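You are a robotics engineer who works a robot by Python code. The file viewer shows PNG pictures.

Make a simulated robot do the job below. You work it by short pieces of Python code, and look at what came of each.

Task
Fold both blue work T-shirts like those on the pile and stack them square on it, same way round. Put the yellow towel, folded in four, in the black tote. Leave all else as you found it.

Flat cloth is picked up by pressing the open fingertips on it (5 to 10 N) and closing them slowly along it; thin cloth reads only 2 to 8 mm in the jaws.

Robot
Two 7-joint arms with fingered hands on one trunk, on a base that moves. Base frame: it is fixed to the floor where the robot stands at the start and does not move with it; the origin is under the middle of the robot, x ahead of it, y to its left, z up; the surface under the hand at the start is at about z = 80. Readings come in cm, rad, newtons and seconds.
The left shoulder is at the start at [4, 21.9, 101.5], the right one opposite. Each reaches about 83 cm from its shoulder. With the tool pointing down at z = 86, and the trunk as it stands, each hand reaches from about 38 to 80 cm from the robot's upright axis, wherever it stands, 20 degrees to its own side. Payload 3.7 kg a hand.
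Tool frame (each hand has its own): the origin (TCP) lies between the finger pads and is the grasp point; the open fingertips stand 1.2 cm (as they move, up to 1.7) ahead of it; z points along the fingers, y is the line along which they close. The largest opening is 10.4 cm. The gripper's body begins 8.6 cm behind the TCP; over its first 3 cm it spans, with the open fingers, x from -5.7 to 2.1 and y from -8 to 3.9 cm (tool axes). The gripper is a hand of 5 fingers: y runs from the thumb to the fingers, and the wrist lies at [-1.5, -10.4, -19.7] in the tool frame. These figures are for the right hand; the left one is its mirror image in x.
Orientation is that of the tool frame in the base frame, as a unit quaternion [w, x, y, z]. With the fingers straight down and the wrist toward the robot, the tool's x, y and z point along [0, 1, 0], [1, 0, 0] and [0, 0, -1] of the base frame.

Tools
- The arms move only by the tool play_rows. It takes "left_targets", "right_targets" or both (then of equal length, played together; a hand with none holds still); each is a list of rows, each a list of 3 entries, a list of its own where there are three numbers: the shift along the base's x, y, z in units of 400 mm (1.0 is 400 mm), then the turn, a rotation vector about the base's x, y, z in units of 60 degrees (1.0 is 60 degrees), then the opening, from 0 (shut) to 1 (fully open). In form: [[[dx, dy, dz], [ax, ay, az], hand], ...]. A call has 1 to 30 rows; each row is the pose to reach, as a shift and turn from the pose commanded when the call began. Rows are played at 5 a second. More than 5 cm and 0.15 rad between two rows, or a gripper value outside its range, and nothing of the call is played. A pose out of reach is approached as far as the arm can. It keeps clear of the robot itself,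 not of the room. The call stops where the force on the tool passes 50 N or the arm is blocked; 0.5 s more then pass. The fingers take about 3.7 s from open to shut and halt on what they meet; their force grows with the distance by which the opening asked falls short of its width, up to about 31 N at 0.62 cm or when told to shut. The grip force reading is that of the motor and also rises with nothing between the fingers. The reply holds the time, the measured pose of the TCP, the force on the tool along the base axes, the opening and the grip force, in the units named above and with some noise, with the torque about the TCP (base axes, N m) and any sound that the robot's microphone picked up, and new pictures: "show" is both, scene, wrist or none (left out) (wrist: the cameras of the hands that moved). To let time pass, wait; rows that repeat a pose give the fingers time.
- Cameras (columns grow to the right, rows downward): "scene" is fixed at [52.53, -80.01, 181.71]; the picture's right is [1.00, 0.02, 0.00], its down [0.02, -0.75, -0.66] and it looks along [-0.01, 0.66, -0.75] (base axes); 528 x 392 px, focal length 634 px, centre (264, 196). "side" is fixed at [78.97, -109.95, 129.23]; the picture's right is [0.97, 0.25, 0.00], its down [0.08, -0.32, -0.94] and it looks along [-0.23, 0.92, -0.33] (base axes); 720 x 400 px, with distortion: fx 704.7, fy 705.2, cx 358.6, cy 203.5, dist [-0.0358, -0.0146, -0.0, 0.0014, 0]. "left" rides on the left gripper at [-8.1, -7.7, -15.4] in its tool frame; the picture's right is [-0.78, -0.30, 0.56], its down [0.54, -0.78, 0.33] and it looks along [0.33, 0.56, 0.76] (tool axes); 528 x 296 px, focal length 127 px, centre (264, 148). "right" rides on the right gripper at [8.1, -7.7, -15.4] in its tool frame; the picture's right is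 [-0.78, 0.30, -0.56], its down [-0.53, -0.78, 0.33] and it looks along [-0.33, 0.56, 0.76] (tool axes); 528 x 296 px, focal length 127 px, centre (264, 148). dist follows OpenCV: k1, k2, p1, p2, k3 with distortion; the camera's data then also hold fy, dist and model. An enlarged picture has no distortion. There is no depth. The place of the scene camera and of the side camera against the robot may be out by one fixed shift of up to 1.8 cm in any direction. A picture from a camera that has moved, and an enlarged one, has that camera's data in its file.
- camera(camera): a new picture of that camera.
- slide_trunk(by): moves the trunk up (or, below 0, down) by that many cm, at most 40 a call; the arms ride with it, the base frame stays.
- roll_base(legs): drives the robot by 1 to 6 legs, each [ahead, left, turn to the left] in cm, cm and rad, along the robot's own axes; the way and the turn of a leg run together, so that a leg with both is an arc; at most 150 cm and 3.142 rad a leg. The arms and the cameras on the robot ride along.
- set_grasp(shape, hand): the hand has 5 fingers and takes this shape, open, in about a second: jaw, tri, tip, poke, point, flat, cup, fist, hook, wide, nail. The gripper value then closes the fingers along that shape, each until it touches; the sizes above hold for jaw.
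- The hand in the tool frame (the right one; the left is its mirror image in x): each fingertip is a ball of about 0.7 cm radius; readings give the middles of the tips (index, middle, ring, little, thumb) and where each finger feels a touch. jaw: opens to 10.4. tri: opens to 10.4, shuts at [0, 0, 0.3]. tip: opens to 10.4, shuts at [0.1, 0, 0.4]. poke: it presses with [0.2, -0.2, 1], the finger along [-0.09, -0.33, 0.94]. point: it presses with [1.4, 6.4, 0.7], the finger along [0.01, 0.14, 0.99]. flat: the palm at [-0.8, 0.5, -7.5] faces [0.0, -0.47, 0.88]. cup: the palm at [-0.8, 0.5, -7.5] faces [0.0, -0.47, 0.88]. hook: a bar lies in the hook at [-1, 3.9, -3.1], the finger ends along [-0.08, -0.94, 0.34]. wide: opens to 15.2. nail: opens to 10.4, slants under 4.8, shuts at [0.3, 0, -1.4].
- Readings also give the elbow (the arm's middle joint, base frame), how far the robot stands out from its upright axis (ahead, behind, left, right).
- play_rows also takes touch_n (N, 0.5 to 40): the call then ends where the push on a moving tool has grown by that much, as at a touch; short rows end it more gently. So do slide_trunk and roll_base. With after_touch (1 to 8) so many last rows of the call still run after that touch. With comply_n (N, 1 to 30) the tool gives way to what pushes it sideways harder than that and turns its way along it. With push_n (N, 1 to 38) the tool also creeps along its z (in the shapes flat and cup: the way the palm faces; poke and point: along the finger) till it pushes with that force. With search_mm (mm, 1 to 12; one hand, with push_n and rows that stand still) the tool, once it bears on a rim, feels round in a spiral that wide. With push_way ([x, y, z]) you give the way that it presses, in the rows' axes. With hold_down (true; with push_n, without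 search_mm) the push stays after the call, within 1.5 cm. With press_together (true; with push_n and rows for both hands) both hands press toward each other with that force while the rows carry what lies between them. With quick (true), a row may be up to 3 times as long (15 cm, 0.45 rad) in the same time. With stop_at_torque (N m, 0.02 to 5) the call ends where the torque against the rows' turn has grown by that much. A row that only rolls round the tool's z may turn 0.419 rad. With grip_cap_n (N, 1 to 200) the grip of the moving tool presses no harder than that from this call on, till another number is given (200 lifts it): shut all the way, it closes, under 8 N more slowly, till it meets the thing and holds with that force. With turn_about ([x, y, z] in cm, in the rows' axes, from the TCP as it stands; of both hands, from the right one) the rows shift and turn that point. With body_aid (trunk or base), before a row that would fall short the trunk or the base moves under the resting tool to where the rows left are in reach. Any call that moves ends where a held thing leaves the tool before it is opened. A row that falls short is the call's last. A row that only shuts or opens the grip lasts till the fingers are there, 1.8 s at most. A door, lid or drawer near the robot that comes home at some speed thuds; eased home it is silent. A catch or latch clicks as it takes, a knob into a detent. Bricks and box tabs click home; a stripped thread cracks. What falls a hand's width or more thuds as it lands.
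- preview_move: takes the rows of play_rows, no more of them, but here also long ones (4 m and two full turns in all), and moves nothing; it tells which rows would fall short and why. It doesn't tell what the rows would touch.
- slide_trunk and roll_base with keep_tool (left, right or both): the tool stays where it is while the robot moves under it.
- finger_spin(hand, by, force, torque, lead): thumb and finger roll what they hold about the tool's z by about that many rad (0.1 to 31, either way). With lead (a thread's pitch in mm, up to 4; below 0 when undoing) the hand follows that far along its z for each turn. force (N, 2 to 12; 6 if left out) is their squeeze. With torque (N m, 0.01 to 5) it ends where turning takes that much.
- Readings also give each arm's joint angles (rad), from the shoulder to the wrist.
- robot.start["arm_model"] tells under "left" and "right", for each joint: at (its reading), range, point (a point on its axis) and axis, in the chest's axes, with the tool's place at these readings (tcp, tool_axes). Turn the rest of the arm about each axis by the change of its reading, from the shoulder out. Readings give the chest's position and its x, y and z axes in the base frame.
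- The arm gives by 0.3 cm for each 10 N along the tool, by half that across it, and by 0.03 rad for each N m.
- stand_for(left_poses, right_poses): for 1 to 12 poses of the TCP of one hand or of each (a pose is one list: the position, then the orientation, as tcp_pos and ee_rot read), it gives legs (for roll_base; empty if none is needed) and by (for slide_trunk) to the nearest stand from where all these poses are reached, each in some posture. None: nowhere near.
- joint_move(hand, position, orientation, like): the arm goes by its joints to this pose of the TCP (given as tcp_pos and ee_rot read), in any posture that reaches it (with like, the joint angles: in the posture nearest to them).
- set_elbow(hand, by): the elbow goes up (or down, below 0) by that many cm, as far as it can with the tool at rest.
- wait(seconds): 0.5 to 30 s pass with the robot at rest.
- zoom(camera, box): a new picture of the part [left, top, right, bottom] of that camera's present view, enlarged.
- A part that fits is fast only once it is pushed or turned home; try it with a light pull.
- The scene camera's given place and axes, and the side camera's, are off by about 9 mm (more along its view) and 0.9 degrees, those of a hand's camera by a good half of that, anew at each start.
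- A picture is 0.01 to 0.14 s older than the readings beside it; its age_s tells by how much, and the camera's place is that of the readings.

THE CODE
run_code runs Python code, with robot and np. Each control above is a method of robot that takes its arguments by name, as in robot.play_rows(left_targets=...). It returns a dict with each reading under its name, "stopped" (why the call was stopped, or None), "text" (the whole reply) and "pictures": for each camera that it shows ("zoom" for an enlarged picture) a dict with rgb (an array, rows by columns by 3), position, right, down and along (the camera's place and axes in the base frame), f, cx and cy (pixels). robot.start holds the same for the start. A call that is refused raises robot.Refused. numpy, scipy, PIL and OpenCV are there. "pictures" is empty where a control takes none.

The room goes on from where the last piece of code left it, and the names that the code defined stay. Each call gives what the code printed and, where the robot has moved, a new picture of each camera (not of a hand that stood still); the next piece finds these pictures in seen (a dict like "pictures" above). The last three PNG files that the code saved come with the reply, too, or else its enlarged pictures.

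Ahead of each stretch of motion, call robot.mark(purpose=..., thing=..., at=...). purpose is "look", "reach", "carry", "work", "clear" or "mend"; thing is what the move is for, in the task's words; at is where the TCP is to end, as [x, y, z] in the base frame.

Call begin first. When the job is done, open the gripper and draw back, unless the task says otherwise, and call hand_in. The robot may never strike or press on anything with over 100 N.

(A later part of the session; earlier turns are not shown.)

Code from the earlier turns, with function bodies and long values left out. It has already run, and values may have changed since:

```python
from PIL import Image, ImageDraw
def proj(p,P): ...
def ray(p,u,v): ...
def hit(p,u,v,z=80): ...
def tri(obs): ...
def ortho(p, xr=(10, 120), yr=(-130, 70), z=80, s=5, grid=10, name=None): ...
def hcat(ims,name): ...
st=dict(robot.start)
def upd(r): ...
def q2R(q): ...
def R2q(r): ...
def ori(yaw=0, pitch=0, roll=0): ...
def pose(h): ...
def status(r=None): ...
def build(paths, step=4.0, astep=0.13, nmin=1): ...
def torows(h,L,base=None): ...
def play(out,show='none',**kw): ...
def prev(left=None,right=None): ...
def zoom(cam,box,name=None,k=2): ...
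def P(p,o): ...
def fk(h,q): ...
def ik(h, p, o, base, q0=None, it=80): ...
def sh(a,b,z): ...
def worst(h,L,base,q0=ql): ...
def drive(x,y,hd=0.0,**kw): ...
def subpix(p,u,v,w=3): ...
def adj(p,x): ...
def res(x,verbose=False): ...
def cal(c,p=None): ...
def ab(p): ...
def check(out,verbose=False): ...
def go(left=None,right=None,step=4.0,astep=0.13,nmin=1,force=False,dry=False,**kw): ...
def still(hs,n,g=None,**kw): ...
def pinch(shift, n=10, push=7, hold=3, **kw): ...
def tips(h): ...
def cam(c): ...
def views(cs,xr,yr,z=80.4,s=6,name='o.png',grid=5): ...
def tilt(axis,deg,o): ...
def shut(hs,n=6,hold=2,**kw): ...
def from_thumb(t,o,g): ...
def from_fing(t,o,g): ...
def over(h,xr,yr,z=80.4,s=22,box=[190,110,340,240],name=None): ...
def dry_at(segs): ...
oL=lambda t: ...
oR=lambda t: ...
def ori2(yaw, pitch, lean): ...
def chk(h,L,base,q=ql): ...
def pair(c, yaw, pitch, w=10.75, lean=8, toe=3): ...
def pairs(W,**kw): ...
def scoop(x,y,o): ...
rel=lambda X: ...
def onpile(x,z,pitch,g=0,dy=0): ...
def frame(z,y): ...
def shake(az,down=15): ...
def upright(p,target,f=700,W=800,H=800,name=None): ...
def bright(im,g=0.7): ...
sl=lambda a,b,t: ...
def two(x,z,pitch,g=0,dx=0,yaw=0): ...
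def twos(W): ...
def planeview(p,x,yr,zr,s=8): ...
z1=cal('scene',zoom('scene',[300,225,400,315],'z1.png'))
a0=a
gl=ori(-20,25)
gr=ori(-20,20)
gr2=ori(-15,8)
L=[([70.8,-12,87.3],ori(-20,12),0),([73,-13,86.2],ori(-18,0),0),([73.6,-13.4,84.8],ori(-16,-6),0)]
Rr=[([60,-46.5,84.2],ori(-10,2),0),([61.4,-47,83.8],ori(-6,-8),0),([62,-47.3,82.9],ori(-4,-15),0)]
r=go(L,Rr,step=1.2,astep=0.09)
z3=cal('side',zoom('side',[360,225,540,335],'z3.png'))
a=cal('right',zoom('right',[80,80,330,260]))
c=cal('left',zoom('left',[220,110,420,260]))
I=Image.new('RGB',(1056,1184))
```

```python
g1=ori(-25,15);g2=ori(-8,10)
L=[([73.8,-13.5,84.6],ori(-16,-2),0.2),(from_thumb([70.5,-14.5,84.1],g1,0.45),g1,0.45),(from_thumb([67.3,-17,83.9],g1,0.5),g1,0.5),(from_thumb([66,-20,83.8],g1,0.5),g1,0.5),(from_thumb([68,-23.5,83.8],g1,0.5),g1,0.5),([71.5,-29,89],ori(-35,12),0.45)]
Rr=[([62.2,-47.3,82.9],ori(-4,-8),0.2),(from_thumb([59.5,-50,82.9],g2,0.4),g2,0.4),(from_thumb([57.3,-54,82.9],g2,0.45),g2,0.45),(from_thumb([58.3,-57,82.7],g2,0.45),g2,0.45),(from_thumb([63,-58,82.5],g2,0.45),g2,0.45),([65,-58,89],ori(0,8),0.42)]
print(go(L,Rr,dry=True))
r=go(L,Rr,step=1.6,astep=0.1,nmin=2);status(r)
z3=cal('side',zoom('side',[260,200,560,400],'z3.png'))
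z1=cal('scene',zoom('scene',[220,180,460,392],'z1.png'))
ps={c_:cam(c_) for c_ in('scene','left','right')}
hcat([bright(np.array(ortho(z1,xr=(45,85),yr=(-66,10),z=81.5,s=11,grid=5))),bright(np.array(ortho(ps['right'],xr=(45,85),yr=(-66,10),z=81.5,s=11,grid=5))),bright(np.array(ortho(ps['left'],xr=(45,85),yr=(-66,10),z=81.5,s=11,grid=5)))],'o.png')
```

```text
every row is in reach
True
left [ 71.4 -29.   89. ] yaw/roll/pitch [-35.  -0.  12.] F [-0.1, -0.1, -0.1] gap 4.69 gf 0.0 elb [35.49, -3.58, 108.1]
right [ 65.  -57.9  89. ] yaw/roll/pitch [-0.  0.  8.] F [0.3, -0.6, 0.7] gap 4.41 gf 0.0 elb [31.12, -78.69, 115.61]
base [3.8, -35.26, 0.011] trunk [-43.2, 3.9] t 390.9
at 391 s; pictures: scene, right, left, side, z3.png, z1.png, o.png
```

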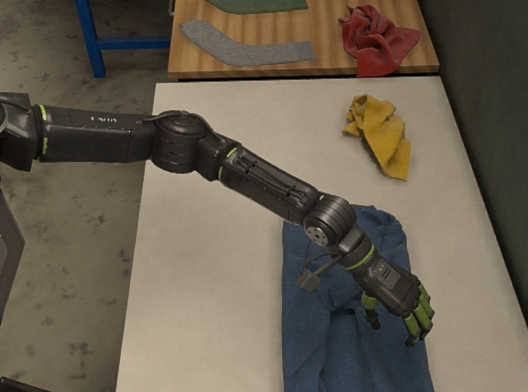

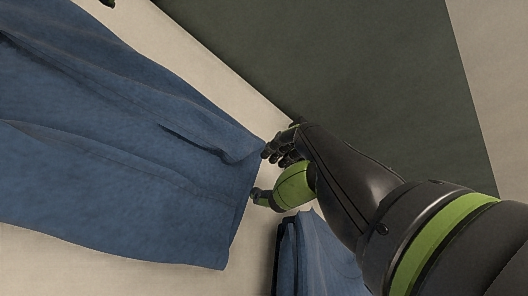

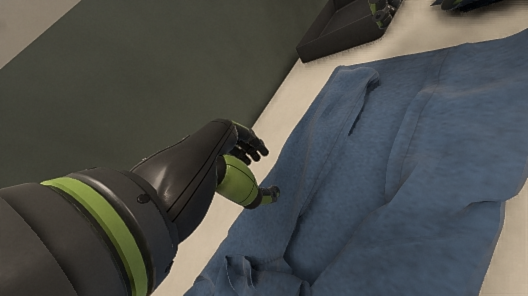

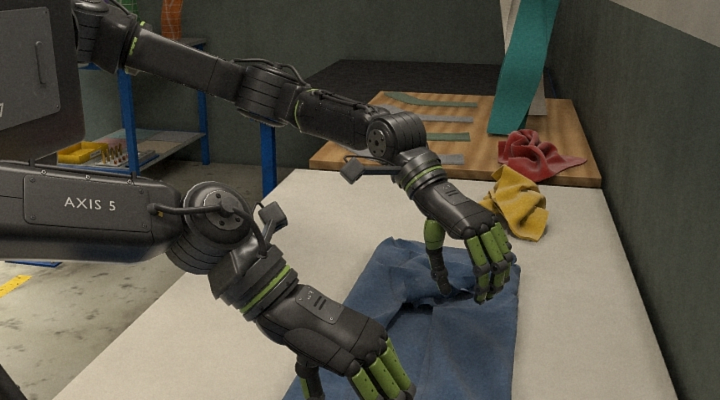

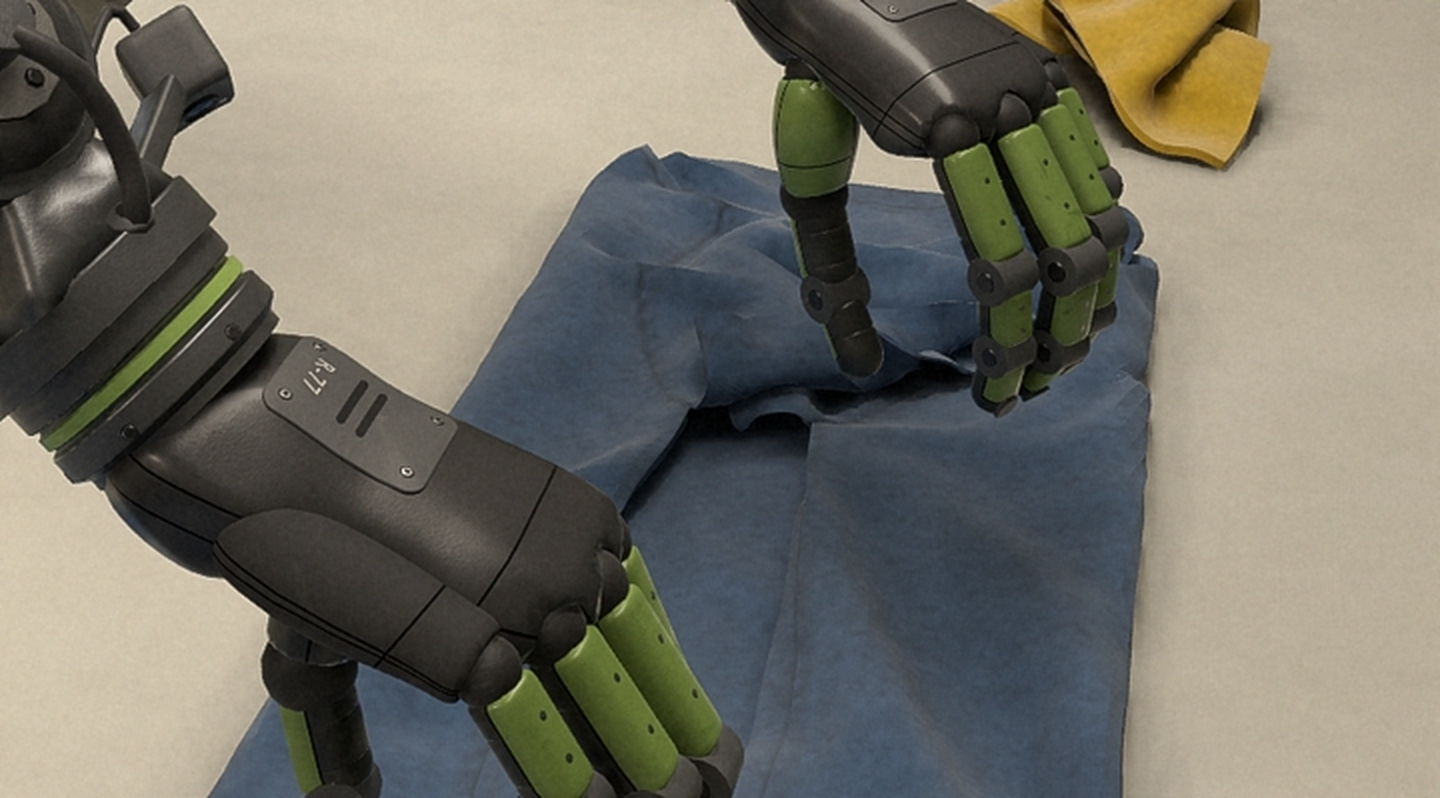

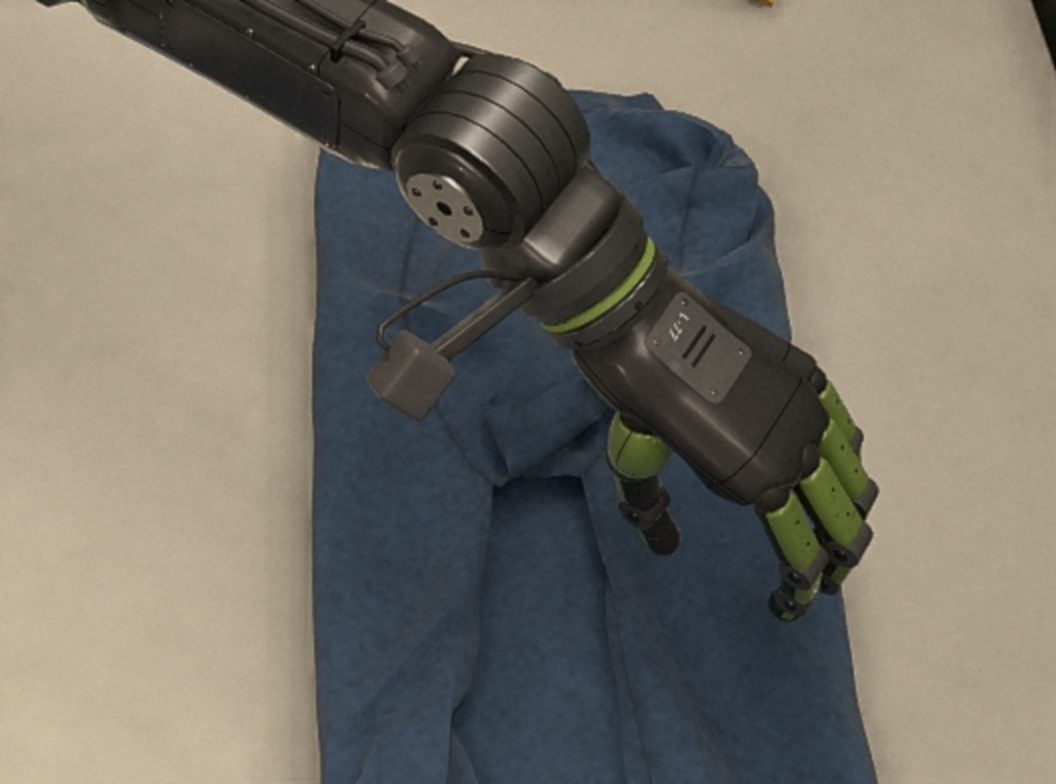

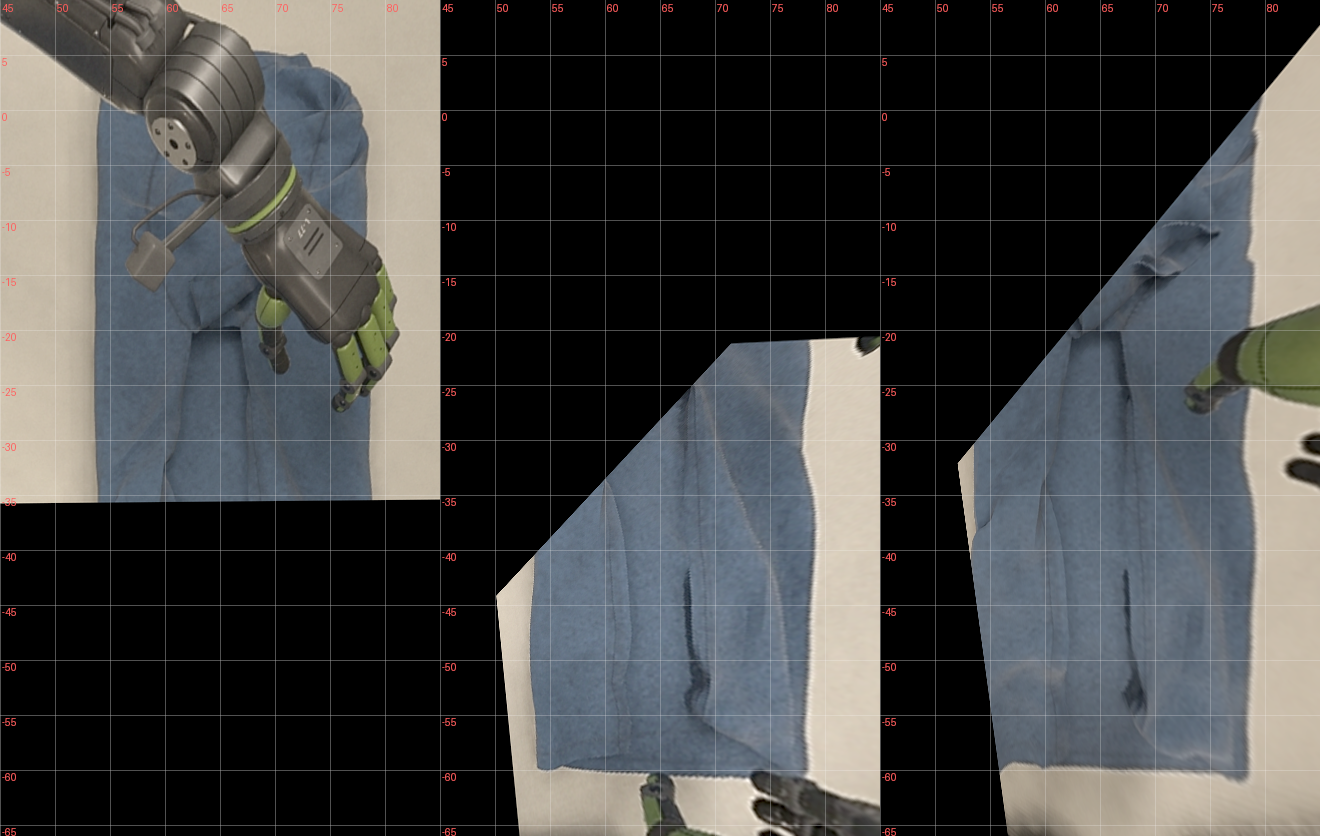

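```python
print({k:v for k,v in st.items() if k not in('pictures','text') and ('stand' in k or 'chest' in k or 'out' in k)})
for bx in (19,21):
  for by in (-46,-42):
    print(bx,by,dry_at([((bx,by,0),[([74.3,-57.5,84],oL(0)),([74.3,-57.5,81.3],oL(0)),([75,-47,96],oL(8)),([75.5,-40,103],oL(12))],[([56.2,-56.5,84],oR(0)),([56.2,-56.5,81.3],oR(0)),([55.5,-47,96],oR(8)),([55,-40,103],oR(12))]),
      ((bx,-21,0),[([75.5,-18,103],oL(12)),([75.5,-8,94],oL(25)),([75.5,0,85],oL(35))],[([55,-18,103],oR(12)),([55,-8,94],oR(25)),([55,0,85],oR(35))])]))
```

```text
{'stands out': [74.0, 32.0, 39.0, 51.0], 'chest position': [4.13, -35.49, 119.44], 'chest axes': [[0.9999, 0.0097, -0.0034], [-0.0097, 1.0, 0.0006], [0.0034, -0.0006, 1.0]], "right joints allow a turn about the tool's z of": [2.269, -0.524], 'left hand out of reach, approached as far as the arm can': 'row 8 (row 8: joint 4 at its end (1 is at the shoulder); short by 1.8 cm and 0.017 rad)', "left joints allow a turn about the tool's z of": [0.698, -1.745]}
left hand would fall short: row 7 (row 7: the arm is stretched; short by 1.7 cm and 0.017 rad; the last pose is in reach with the trunk moved by -5.0 cm; with body_aid the robot looks for a place from which the rows are in reach)
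right hand would fall short: row 7 (row 7: joint 2 at its end (1 is at the shoulder); short by 2.9 cm and 0.035 rad; no clear posture reaches the last pose from here; it does with the base 7.1 cm ahead and 7.1 to the left; it does with the tool turned by [0.262, 0.0, 0.0] rad about the base axes; with body_aid the robot looks for a place from which the rows are in reach)
19 -46 False
left hand would fall short: row 2, 7 (row 2: joint 2 at its end (1 is at the shoulder); short by 2.7 cm and 0.0 rad; the last pose is in reach with the trunk moved by -5.0 cm; with body_aid the robot looks for a place from which the rows are in reach)
right hand would fall short: row 7 (row 7: joint 2 at its end (1 is at the shoulder); short by 2.9 cm and 0.035 rad; no clear posture reaches the last pose from here; it does with the base 7.1 cm ahead and 7.1 to the left; it does with the tool turned by [0.262, 0.0, 0.0] rad about the base axes; with body_aid the robot looks for a place from which the rows are in reach)
19 -42 False
right hand would fall short: row 7 (row 7: joint 2 at its end (1 is at the shoulder); short by 2.6 cm and 0.035 rad; no clear posture reaches the last pose from here; it does with the base 7.1 cm ahead and 7.1 to the left; it does with the tool turned by [0.192, 0.157, -0.105] rad about the base axes; with body_aid the robot looks for a place from which the rows are in reach)
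21 -46 False
right hand would fall short: row 7 (row 7: joint 2 at its end (1 is at the shoulder); short by 2.6 cm and 0.035 rad; no clear posture reaches the last pose from here; it does with the base 7.1 cm ahead and 7.1 to the left; it does with the tool turned by [0.192, 0.157, -0.105] rad about the base axes; with body_aid the robot looks for a place from which the rows are in reach)
21 -42 False
at 391 s; pictures: scene, side
```

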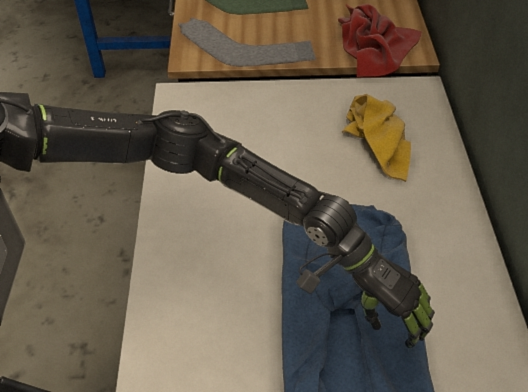

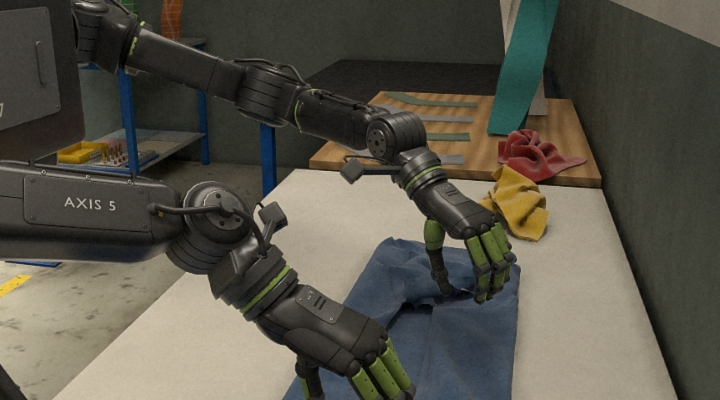

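```python
for by,t in ((-20,25),(-18,28),(-16,32)):
    print(by,t,dry_at([((21,-42,0),[([74.3,-57.5,84],oL(0)),([74.3,-57.5,81.3],oL(0)),([75,-47,92],oL(8)),([75.5,-39,99],oL(12))],[([56.2,-56.5,84],oR(0)),([56.2,-56.5,81.3],oR(0)),([55.5,-47,92],oR(8)),([55,-39,99],oR(12))]),
      ((21,by,0),[([75.5,-39+by+42,99],oL(12)),([75.5,-8,92],oL(t*.8)),([75.5,1,84.5],oL(t+5))],[([55,-39+by+42,99],oR(12)),([55,-8,92],oR(t*.8)),([55,1,84.5],oR(t))])]))
gL=ori2(-93,-22,8);gR=ori2(-88,-22,-8)
for b in ((21,-7,-0.6),(20,-7,-0.6),(21,-12,-0.5),(21,-10,-0.7)):
    print(b,dry_at([(b,[w[:2] for w in scoop(75,-30,gL)][::2],[w[:2] for w in scoop(57,-30,gR)][::2])]))
```

```text
every row is in reach
-20 25 True
every row is in reach
-18 28 True
every row is in reach
-16 32 True
every row is in reach
(21, -7, -0.6) True
every row is in reach
(20, -7, -0.6) True
every row is in reach
(21, -12, -0.5) True
every row is in reach
(21, -10, -0.7) True
at 391 s; pictures: scene, side
```

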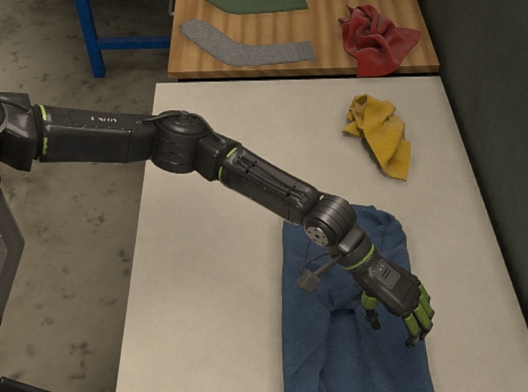

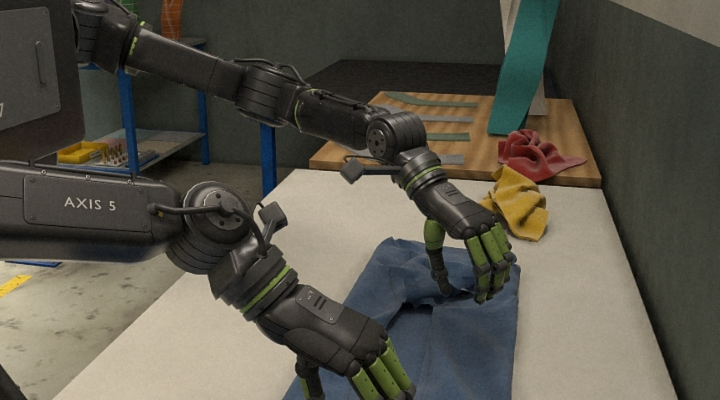

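```python
robot.mark(purpose='reach',thing='second blue T-shirt, hem corners',at=[74.3,-57.5,82])
r=drive(20.8,-42,0.011,keep_tool='both');status(r)
L=[([73.5,-45,90],ori(-65,5),0.4),([74.3,-56.5,88],oL(0),0.4),([74.3,-57.2,85],oL(0),0.4)]
Rr=[([59,-57,90],ori(45,4),0.4),([56.3,-56.3,88],oR(0),0.38),([56.2,-56.3,85],oR(0),0.38)]
print(go(L,Rr,dry=True))
r=go(L,Rr,step=3.5,astep=0.14);status(r)
hcat([over('right',(49,65),(-65,-49),z=81,s=30),over('left',(66,82),(-65,-49),z=81,s=30)],'o.png')
```

```text
left [ 71.2 -28.9  89. ] yaw/roll/pitch [-34.  -0.  12.] F [-0.1, -0.3, -0.2] gap 4.69 gf 0.0 elb [41.51, 3.31, 106.8]
right [ 64.8 -57.9  89. ] yaw/roll/pitch [-0.  0.  8.] F [0.2, 0.1, 0.6] gap 4.41 gf 0.1 elb [45.69, -87.41, 113.8]
base [20.57, -42.35, 0.012] trunk [-43.2, 4.0] t 395.0
every row is in reach
True
left [ 74.3 -57.2  85. ] yaw/roll/pitch [-90.  -0.   0.] F [0.2, 0.0, -0.2] gap 4.2 gf 0.1 elb [53.7, -27.61, 109.82]
right [ 56.2 -56.3  85. ] yaw/roll/pitch [88. -0.  0.] F [0.6, -0.1, 0.5] gap 4.06 gf 0.0 elb [44.1, -89.29, 118.21]
base [20.56, -42.34, 0.012] trunk [-43.2, 4.0] t 398.2
at 398 s; pictures: scene, right, left, side, o.png
```

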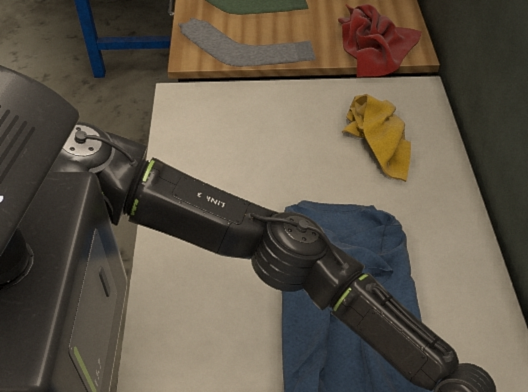

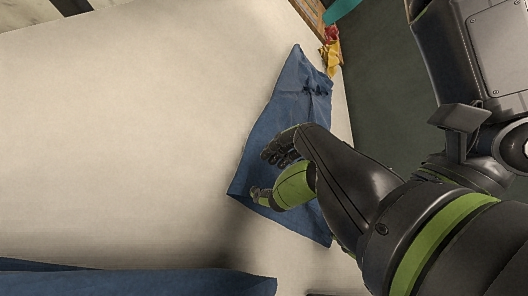

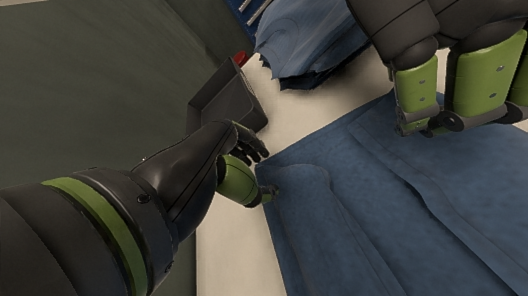

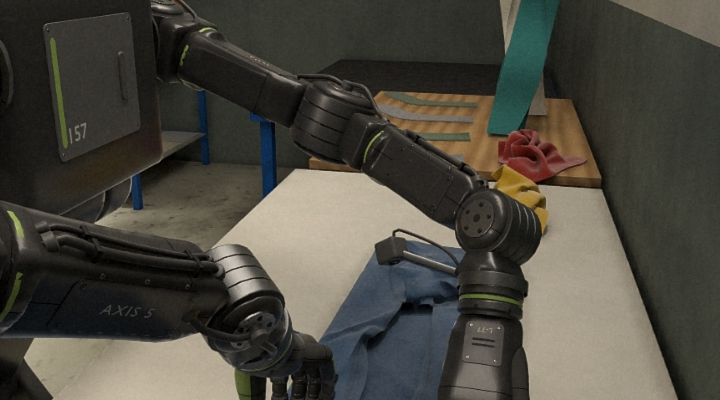

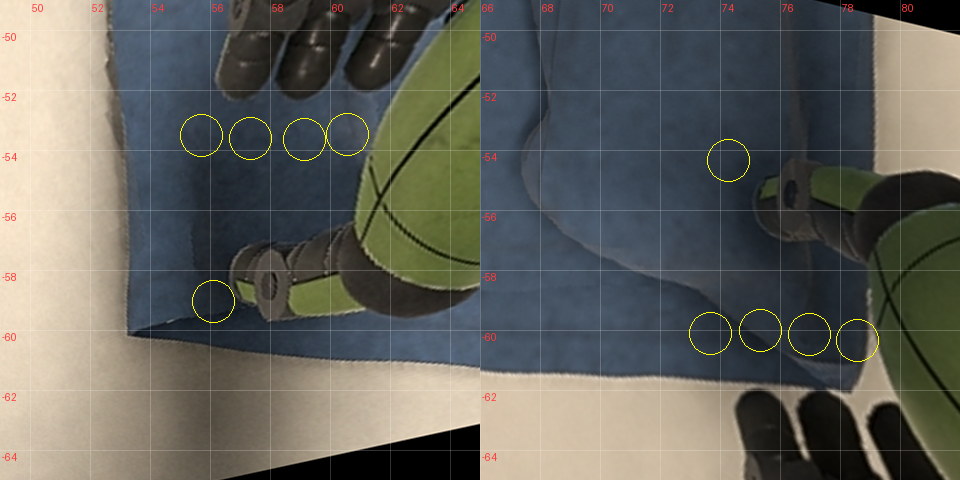

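```python
r=go([([74.5,-57.7,82.2],oL(0),0.4)],[([56.0,-56.5,82.2],oR(0),0.38)],step=1.5)
r=still(['left','right'],6,push_n=6);status(r)
r=pinch({'left':-1.3,'right':1.3},n=8,hold=4,push=5.5,grip_cap_n=12);status(r)
print(st['left_fingertips'],st['right_fingertips'])
robot.mark(purpose='work',thing='second blue T-shirt, fold hem to shoulders',at=[75,0,85])
r=go([([74.8,-53.5,86],oL(4),0)],[([55.6,-52.3,86],oR(4),0)],step=1.5);status(r)
a=cal('right',zoom('right',[170,60,400,260]));c=cal('left',zoom('left',[200,60,528,260]))
I=Image.new('RGB',(1056,1184));I.paste(bright(a['rgb']).resize((1056,592),Image.LANCZOS),(0,0));I.paste(bright(c['rgb']).resize((1056,592),Image.LANCZOS),(0,592));I.save('z2.png')
```

```text
left [ 74.6 -57.8  81.4] yaw/roll/pitch [-90.   0.  -0.] F [-0.4, 0.9, 5.4] gap 4.23 gf 0.2 elb [52.01, -31.97, 109.09]
right [ 56.  -56.5  81.5] yaw/roll/pitch [88.  0.  0.] F [0.5, -1.3, 5.0] gap 4.03 gf 0.0 elb [44.51, -88.88, 116.3]
base [20.56, -42.34, 0.012] trunk [-43.2, 4.0] t 401.2
left [ 74.5 -56.6  81.3] yaw/roll/pitch [-90.  -0.   0.] F [-0.8, -0.7, 6.7] gap 1.08 gf 11.7 elb [52.7, -29.31, 108.2]
right [ 56.1 -55.2  81.5] yaw/roll/pitch [88.  0.  0.] F [0.7, -1.4, 5.9] gap 1.08 gf 12.2 elb [45.5, -88.14, 116.21]
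base [20.56, -42.34, 0.012] trunk [-43.2, 4.0] t 404.5
[[-0.67, 1.08, 0.31], [1.12, 1.11, 0.3], [2.71, 0.67, 0.08], [4.32, 0.88, -1.25], [-0.12, -0.64, -0.05]] [[0.59, 1.04, 0.29], [-1.1, 1.06, 0.31], [-2.72, 0.81, -0.03], [-4.37, 0.92, -1.18], [0.12, -0.59, 0.08]]
left [ 74.9 -53.4  85.7] yaw/roll/pitch [-90.   0.   4.] F [-0.2, 0.1, -0.4] gap 0.63 gf 12.1 elb [54.4, -22.31, 109.4]
right [ 55.6 -52.4  85.8] yaw/roll/pitch [88.  0. -4.] F [0.6, -0.4, 0.2] gap 0.59 gf 11.9 elb [47.69, -86.19, 119.19]
base [20.56, -42.34, 0.012] trunk [-43.2, 4.0] t 406.5
at 407 s; pictures: scene, right, left, side, z2.png
```

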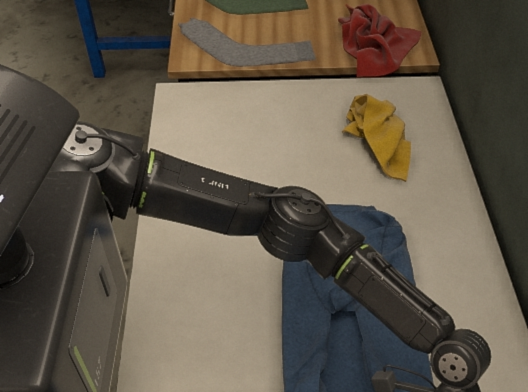

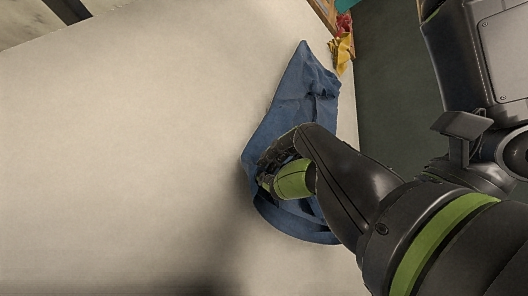

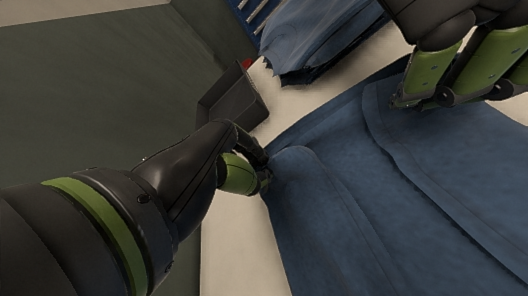

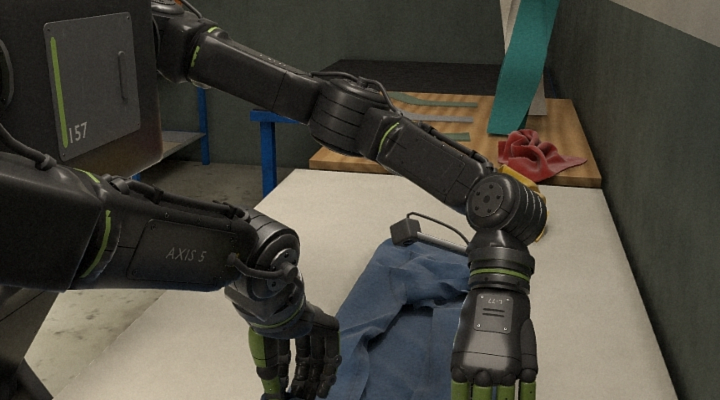

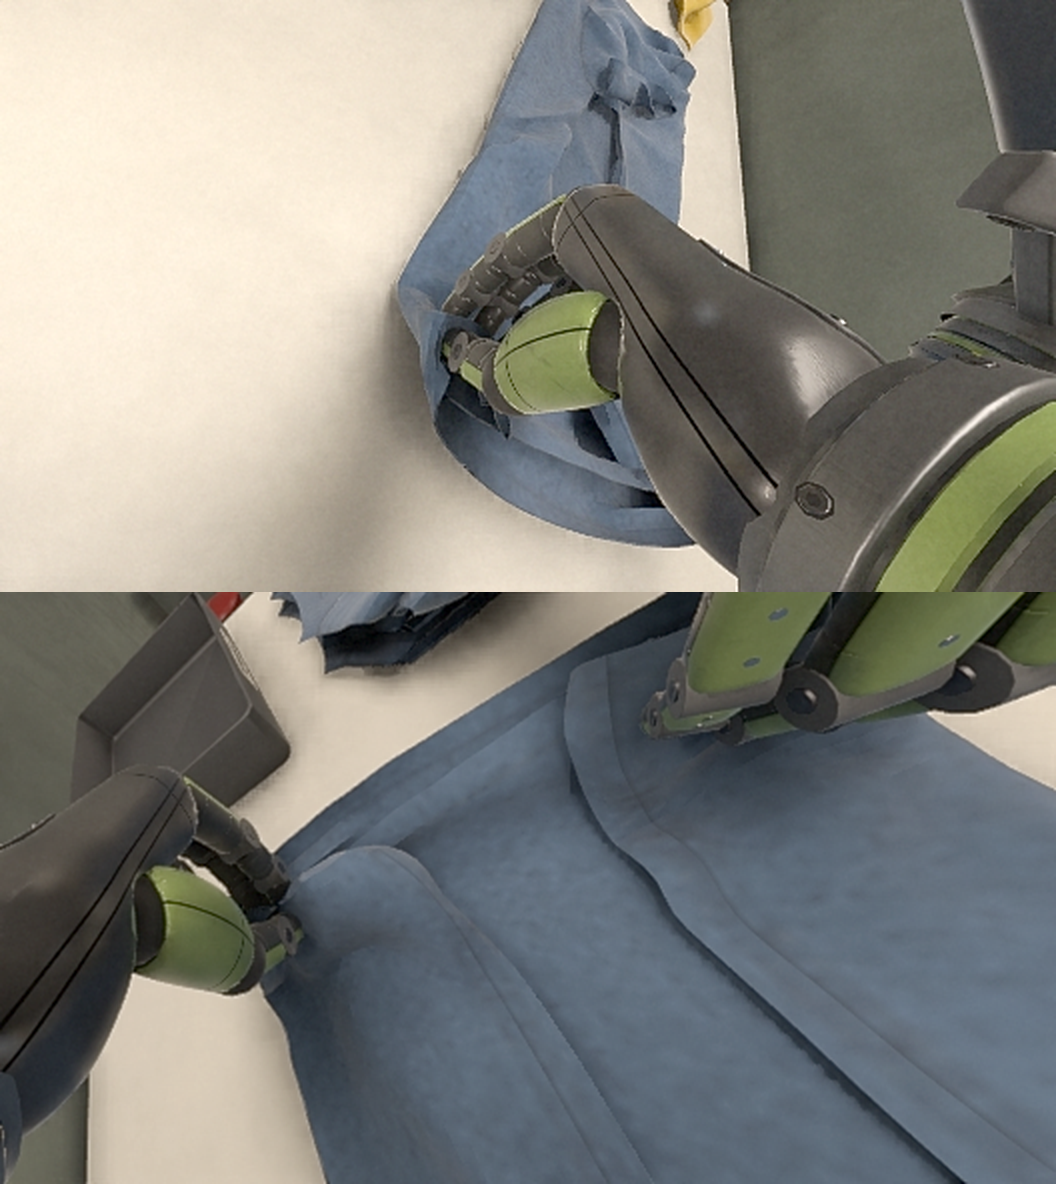

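```python
a=cal('right',zoom('right',[225,140,345,260]));c=cal('left',zoom('left',[240,50,440,210]))
I=Image.new('RGB',(1056,1184));I.paste(bright(a['rgb']).resize((1056,592),Image.LANCZOS),(0,0));I.paste(bright(c['rgb']).resize((1056,592),Image.LANCZOS),(0,592));I.save('z2.png')
pl=cam('left');pr=cam('right')
hcat([bright(np.array(ortho(q,xr=(48,84),yr=(-68,-36),z=80.5,s=20,grid=2))) for q in (pr,pl)],'o.png')
print(pl['position'],pr['position'],st['left_fingertips'],st['right_fingertips'])
```

```text
[ 67.13210906 -45.03997705 100.67754287] [ 47.2303469  -58.33287581 101.22243668] [[-0.67, 0.99, 0.46], [1.07, 1.04, 0.39], [2.77, 0.48, 0.11], [4.29, 0.69, -1.22], [-0.15, -0.55, 0.14]] [[0.75, 1.05, 0.38], [-1.16, 0.96, 0.31], [-2.71, 0.54, 0.02], [-4.3, 0.69, -1.17], [0.12, -0.59, 0.08]]
at 407 s; pictures: z2.png, o.png
```

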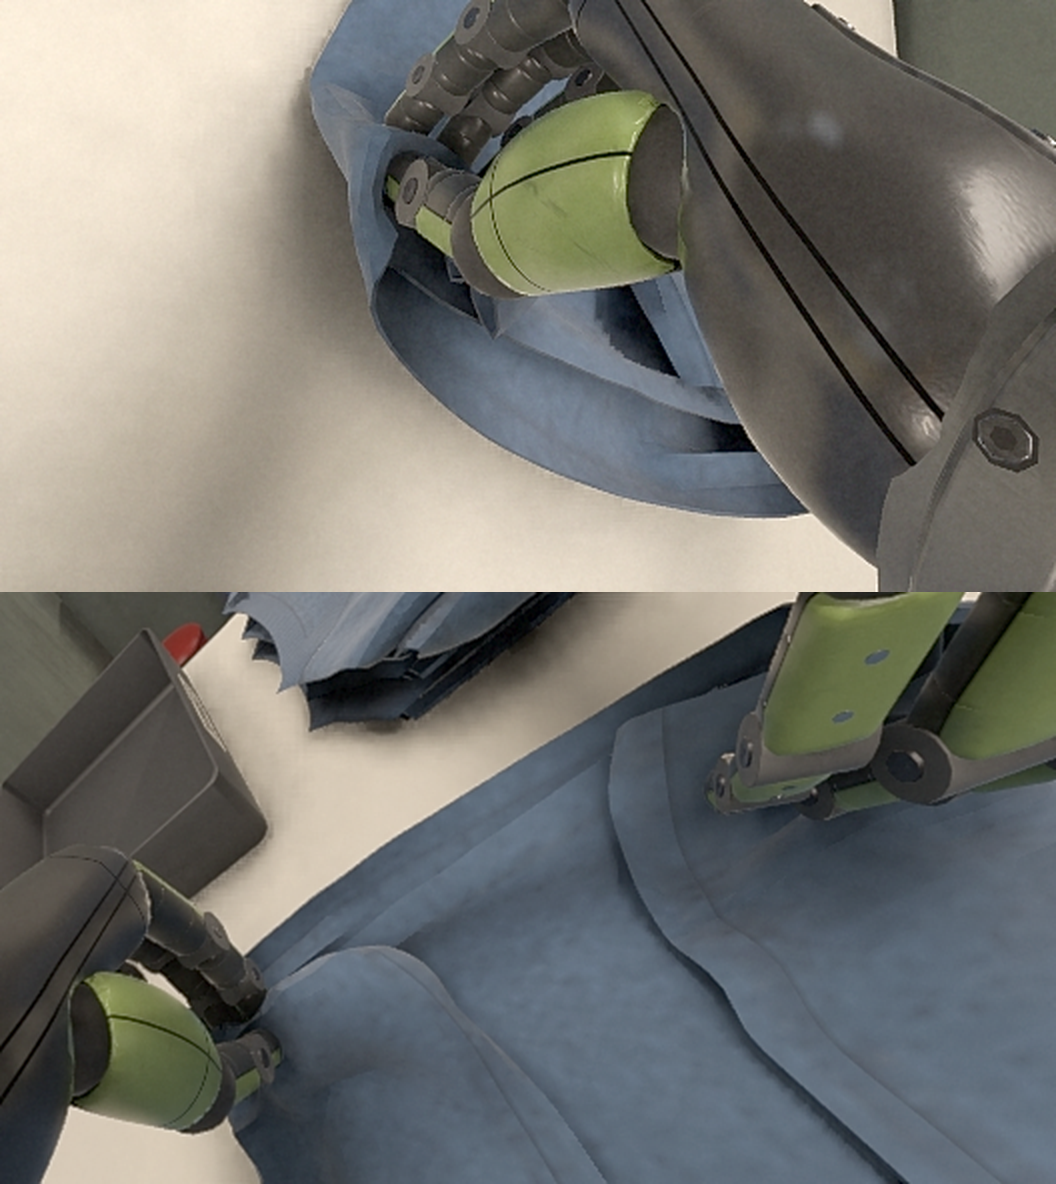

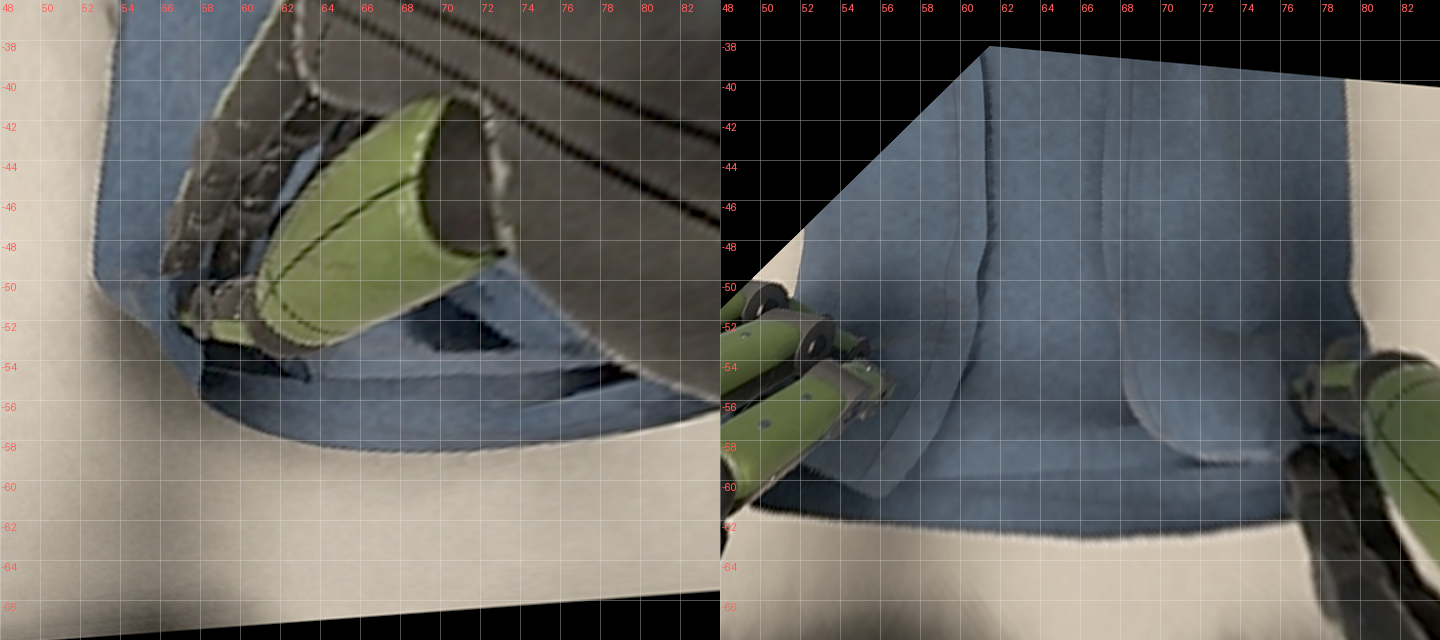

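```python
L=[([75.3,-47.5,92],oL(8),0),([75.7,-39.7,99.5],oL(14),0)]
Rr=[([55.2,-46.3,92],oR(8),0),([54.9,-38.5,99.5],oR(14),0)]
r=go(L,Rr,step=2.4,grip_cap_n=10);status(r)
r=drive(20.6,-20.3,0.012);status(r)
z3=cal('side',zoom('side',[260,130,600,400],'z3.png'))
```

```text
left [ 75.7 -39.7  99.5] yaw/roll/pitch [-90.   0.  14.] F [0.2, -0.1, -0.4] gap 0.59 gf 10.1 elb [52.99, -8.11, 113.1]
right [ 54.9 -38.5  99.5] yaw/roll/pitch [ 88.  -0. -14.] F [1.0, -0.4, 0.0] gap 0.45 gf 10.2 elb [54.11, -72.29, 128.7]
base [20.56, -42.34, 0.012] trunk [-43.2, 4.0] t 409.6
left [ 75.8 -17.3  99.5] yaw/roll/pitch [-90.   0.  14.] F [0.2, -0.3, -0.4] gap 0.59 gf 9.7 elb [53.0, 14.3, 113.01]
right [ 55.  -16.   99.5] yaw/roll/pitch [ 88.  -0. -14.] F [0.5, -0.4, 0.0] gap 0.45 gf 10.6 elb [54.18, -50.0, 128.73]
base [20.46, -20.08, 0.012] trunk [-43.2, 4.0] t 412.2
at 413 s; pictures: scene, right, left, side, z3.png
```

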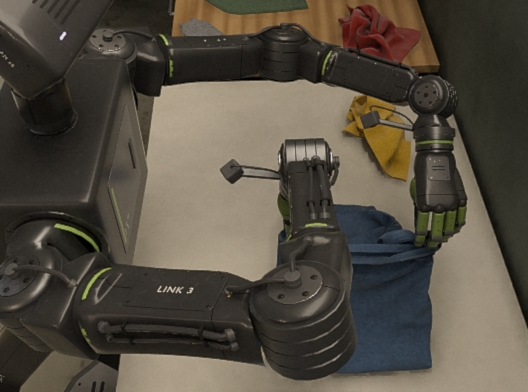

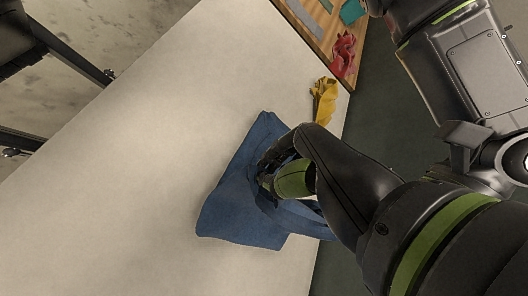

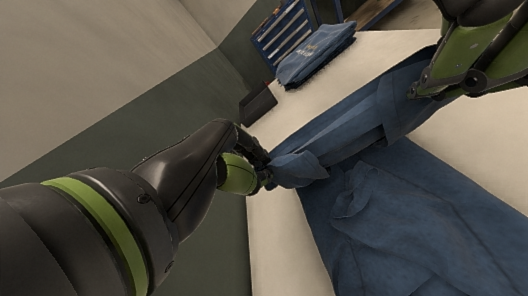

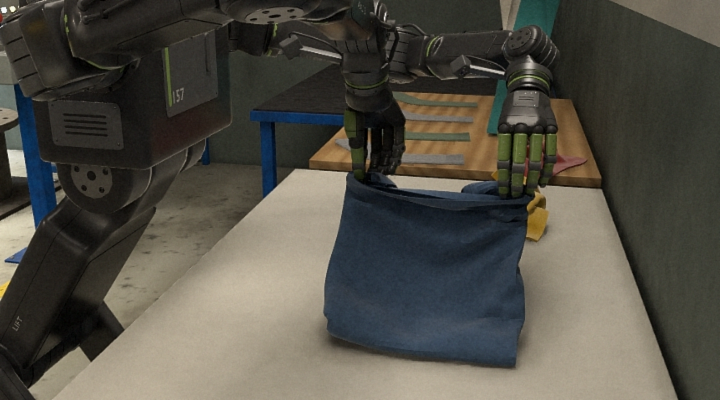

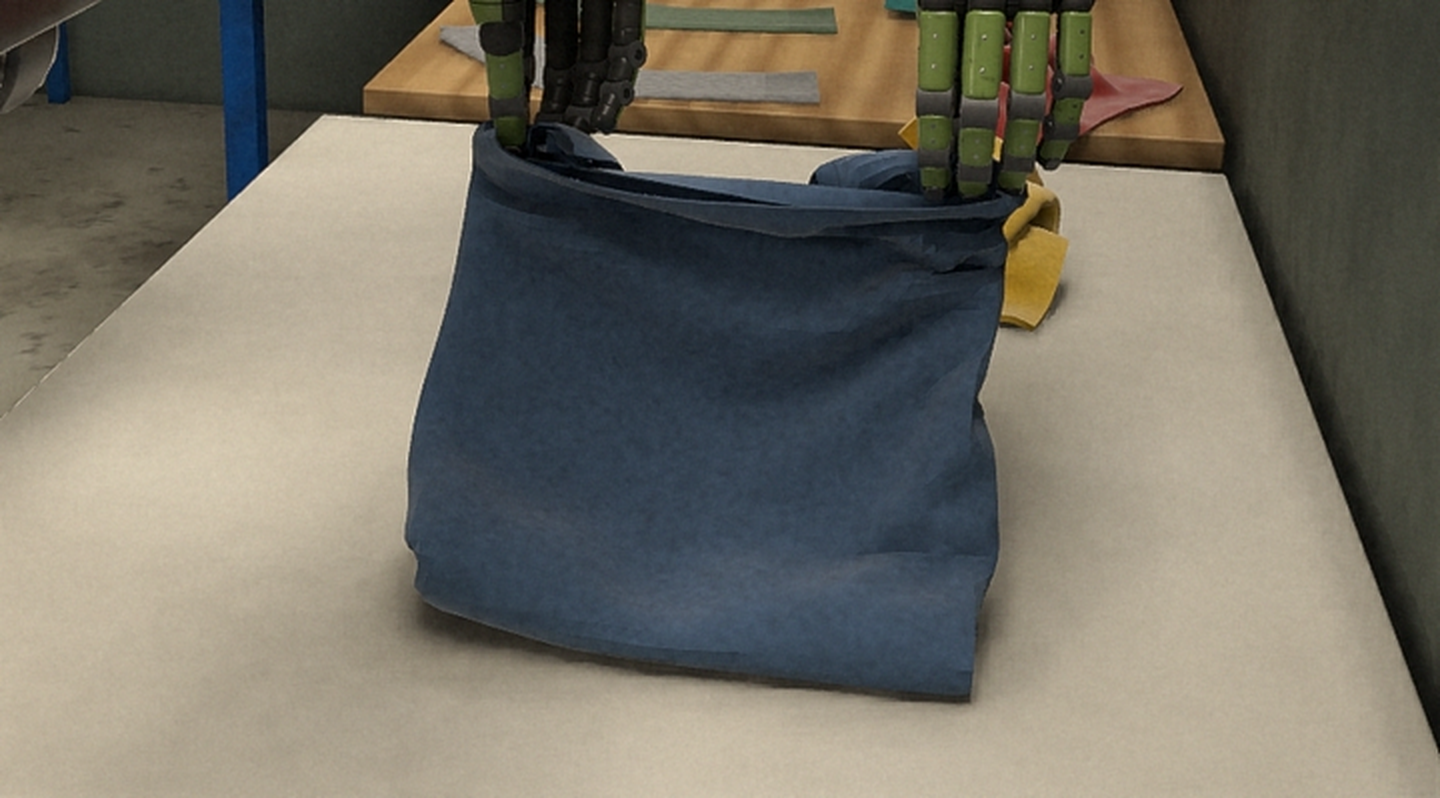

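```python
L=[([75.8,-9.5,93.5],oL(26),0),([75.6,-4,86.8],oL(38),0)]
Rr=[([55.0,-8.5,93.5],oR(22),0),([55.1,-3,86.8],oR(29),0)]
print(go(L,Rr,dry=True))
r=go(L,Rr,step=1.8,astep=0.08);status(r)
z3=cal('side',zoom('side',[300,200,560,380],'z3.png'))
a=cal('right',zoom('right',[150,60,400,280]));c=cal('left',zoom('left',[200,60,528,296]))
I=Image.new('RGB',(1056,1184));I.paste(bright(a['rgb']).resize((1056,592),Image.LANCZOS),(0,0));I.paste(bright(c['rgb']).resize((1056,592),Image.LANCZOS),(0,592));I.save('z2.png')
ps={c_:cam(c_) for c_ in('scene','left','right')}
hcat([bright(np.array(ortho(ps[c_],xr=(45,85),yr=(-36,14),z=82,s=12,grid=5))) for c_ in ps],'o.png')
```

```text
every row is in reach
True
left [75.6 -4.1 86.8] yaw/roll/pitch [-90.  -0.  38.] F [1.5, -1.0, -0.2] gap 0.56 gf 10.3 elb [48.48, 16.0, 104.1]
right [55.  -3.1 86.8] yaw/roll/pitch [ 88.  -1. -29.] F [0.6, -0.5, 0.2] gap 0.49 gf 10.0 elb [54.7, -31.8, 114.59]
base [20.46, -20.09, 0.011] trunk [-43.2, 4.0] t 415.3
at 416 s; pictures: scene, right, left, side, z3.png, z2.png, o.png
```

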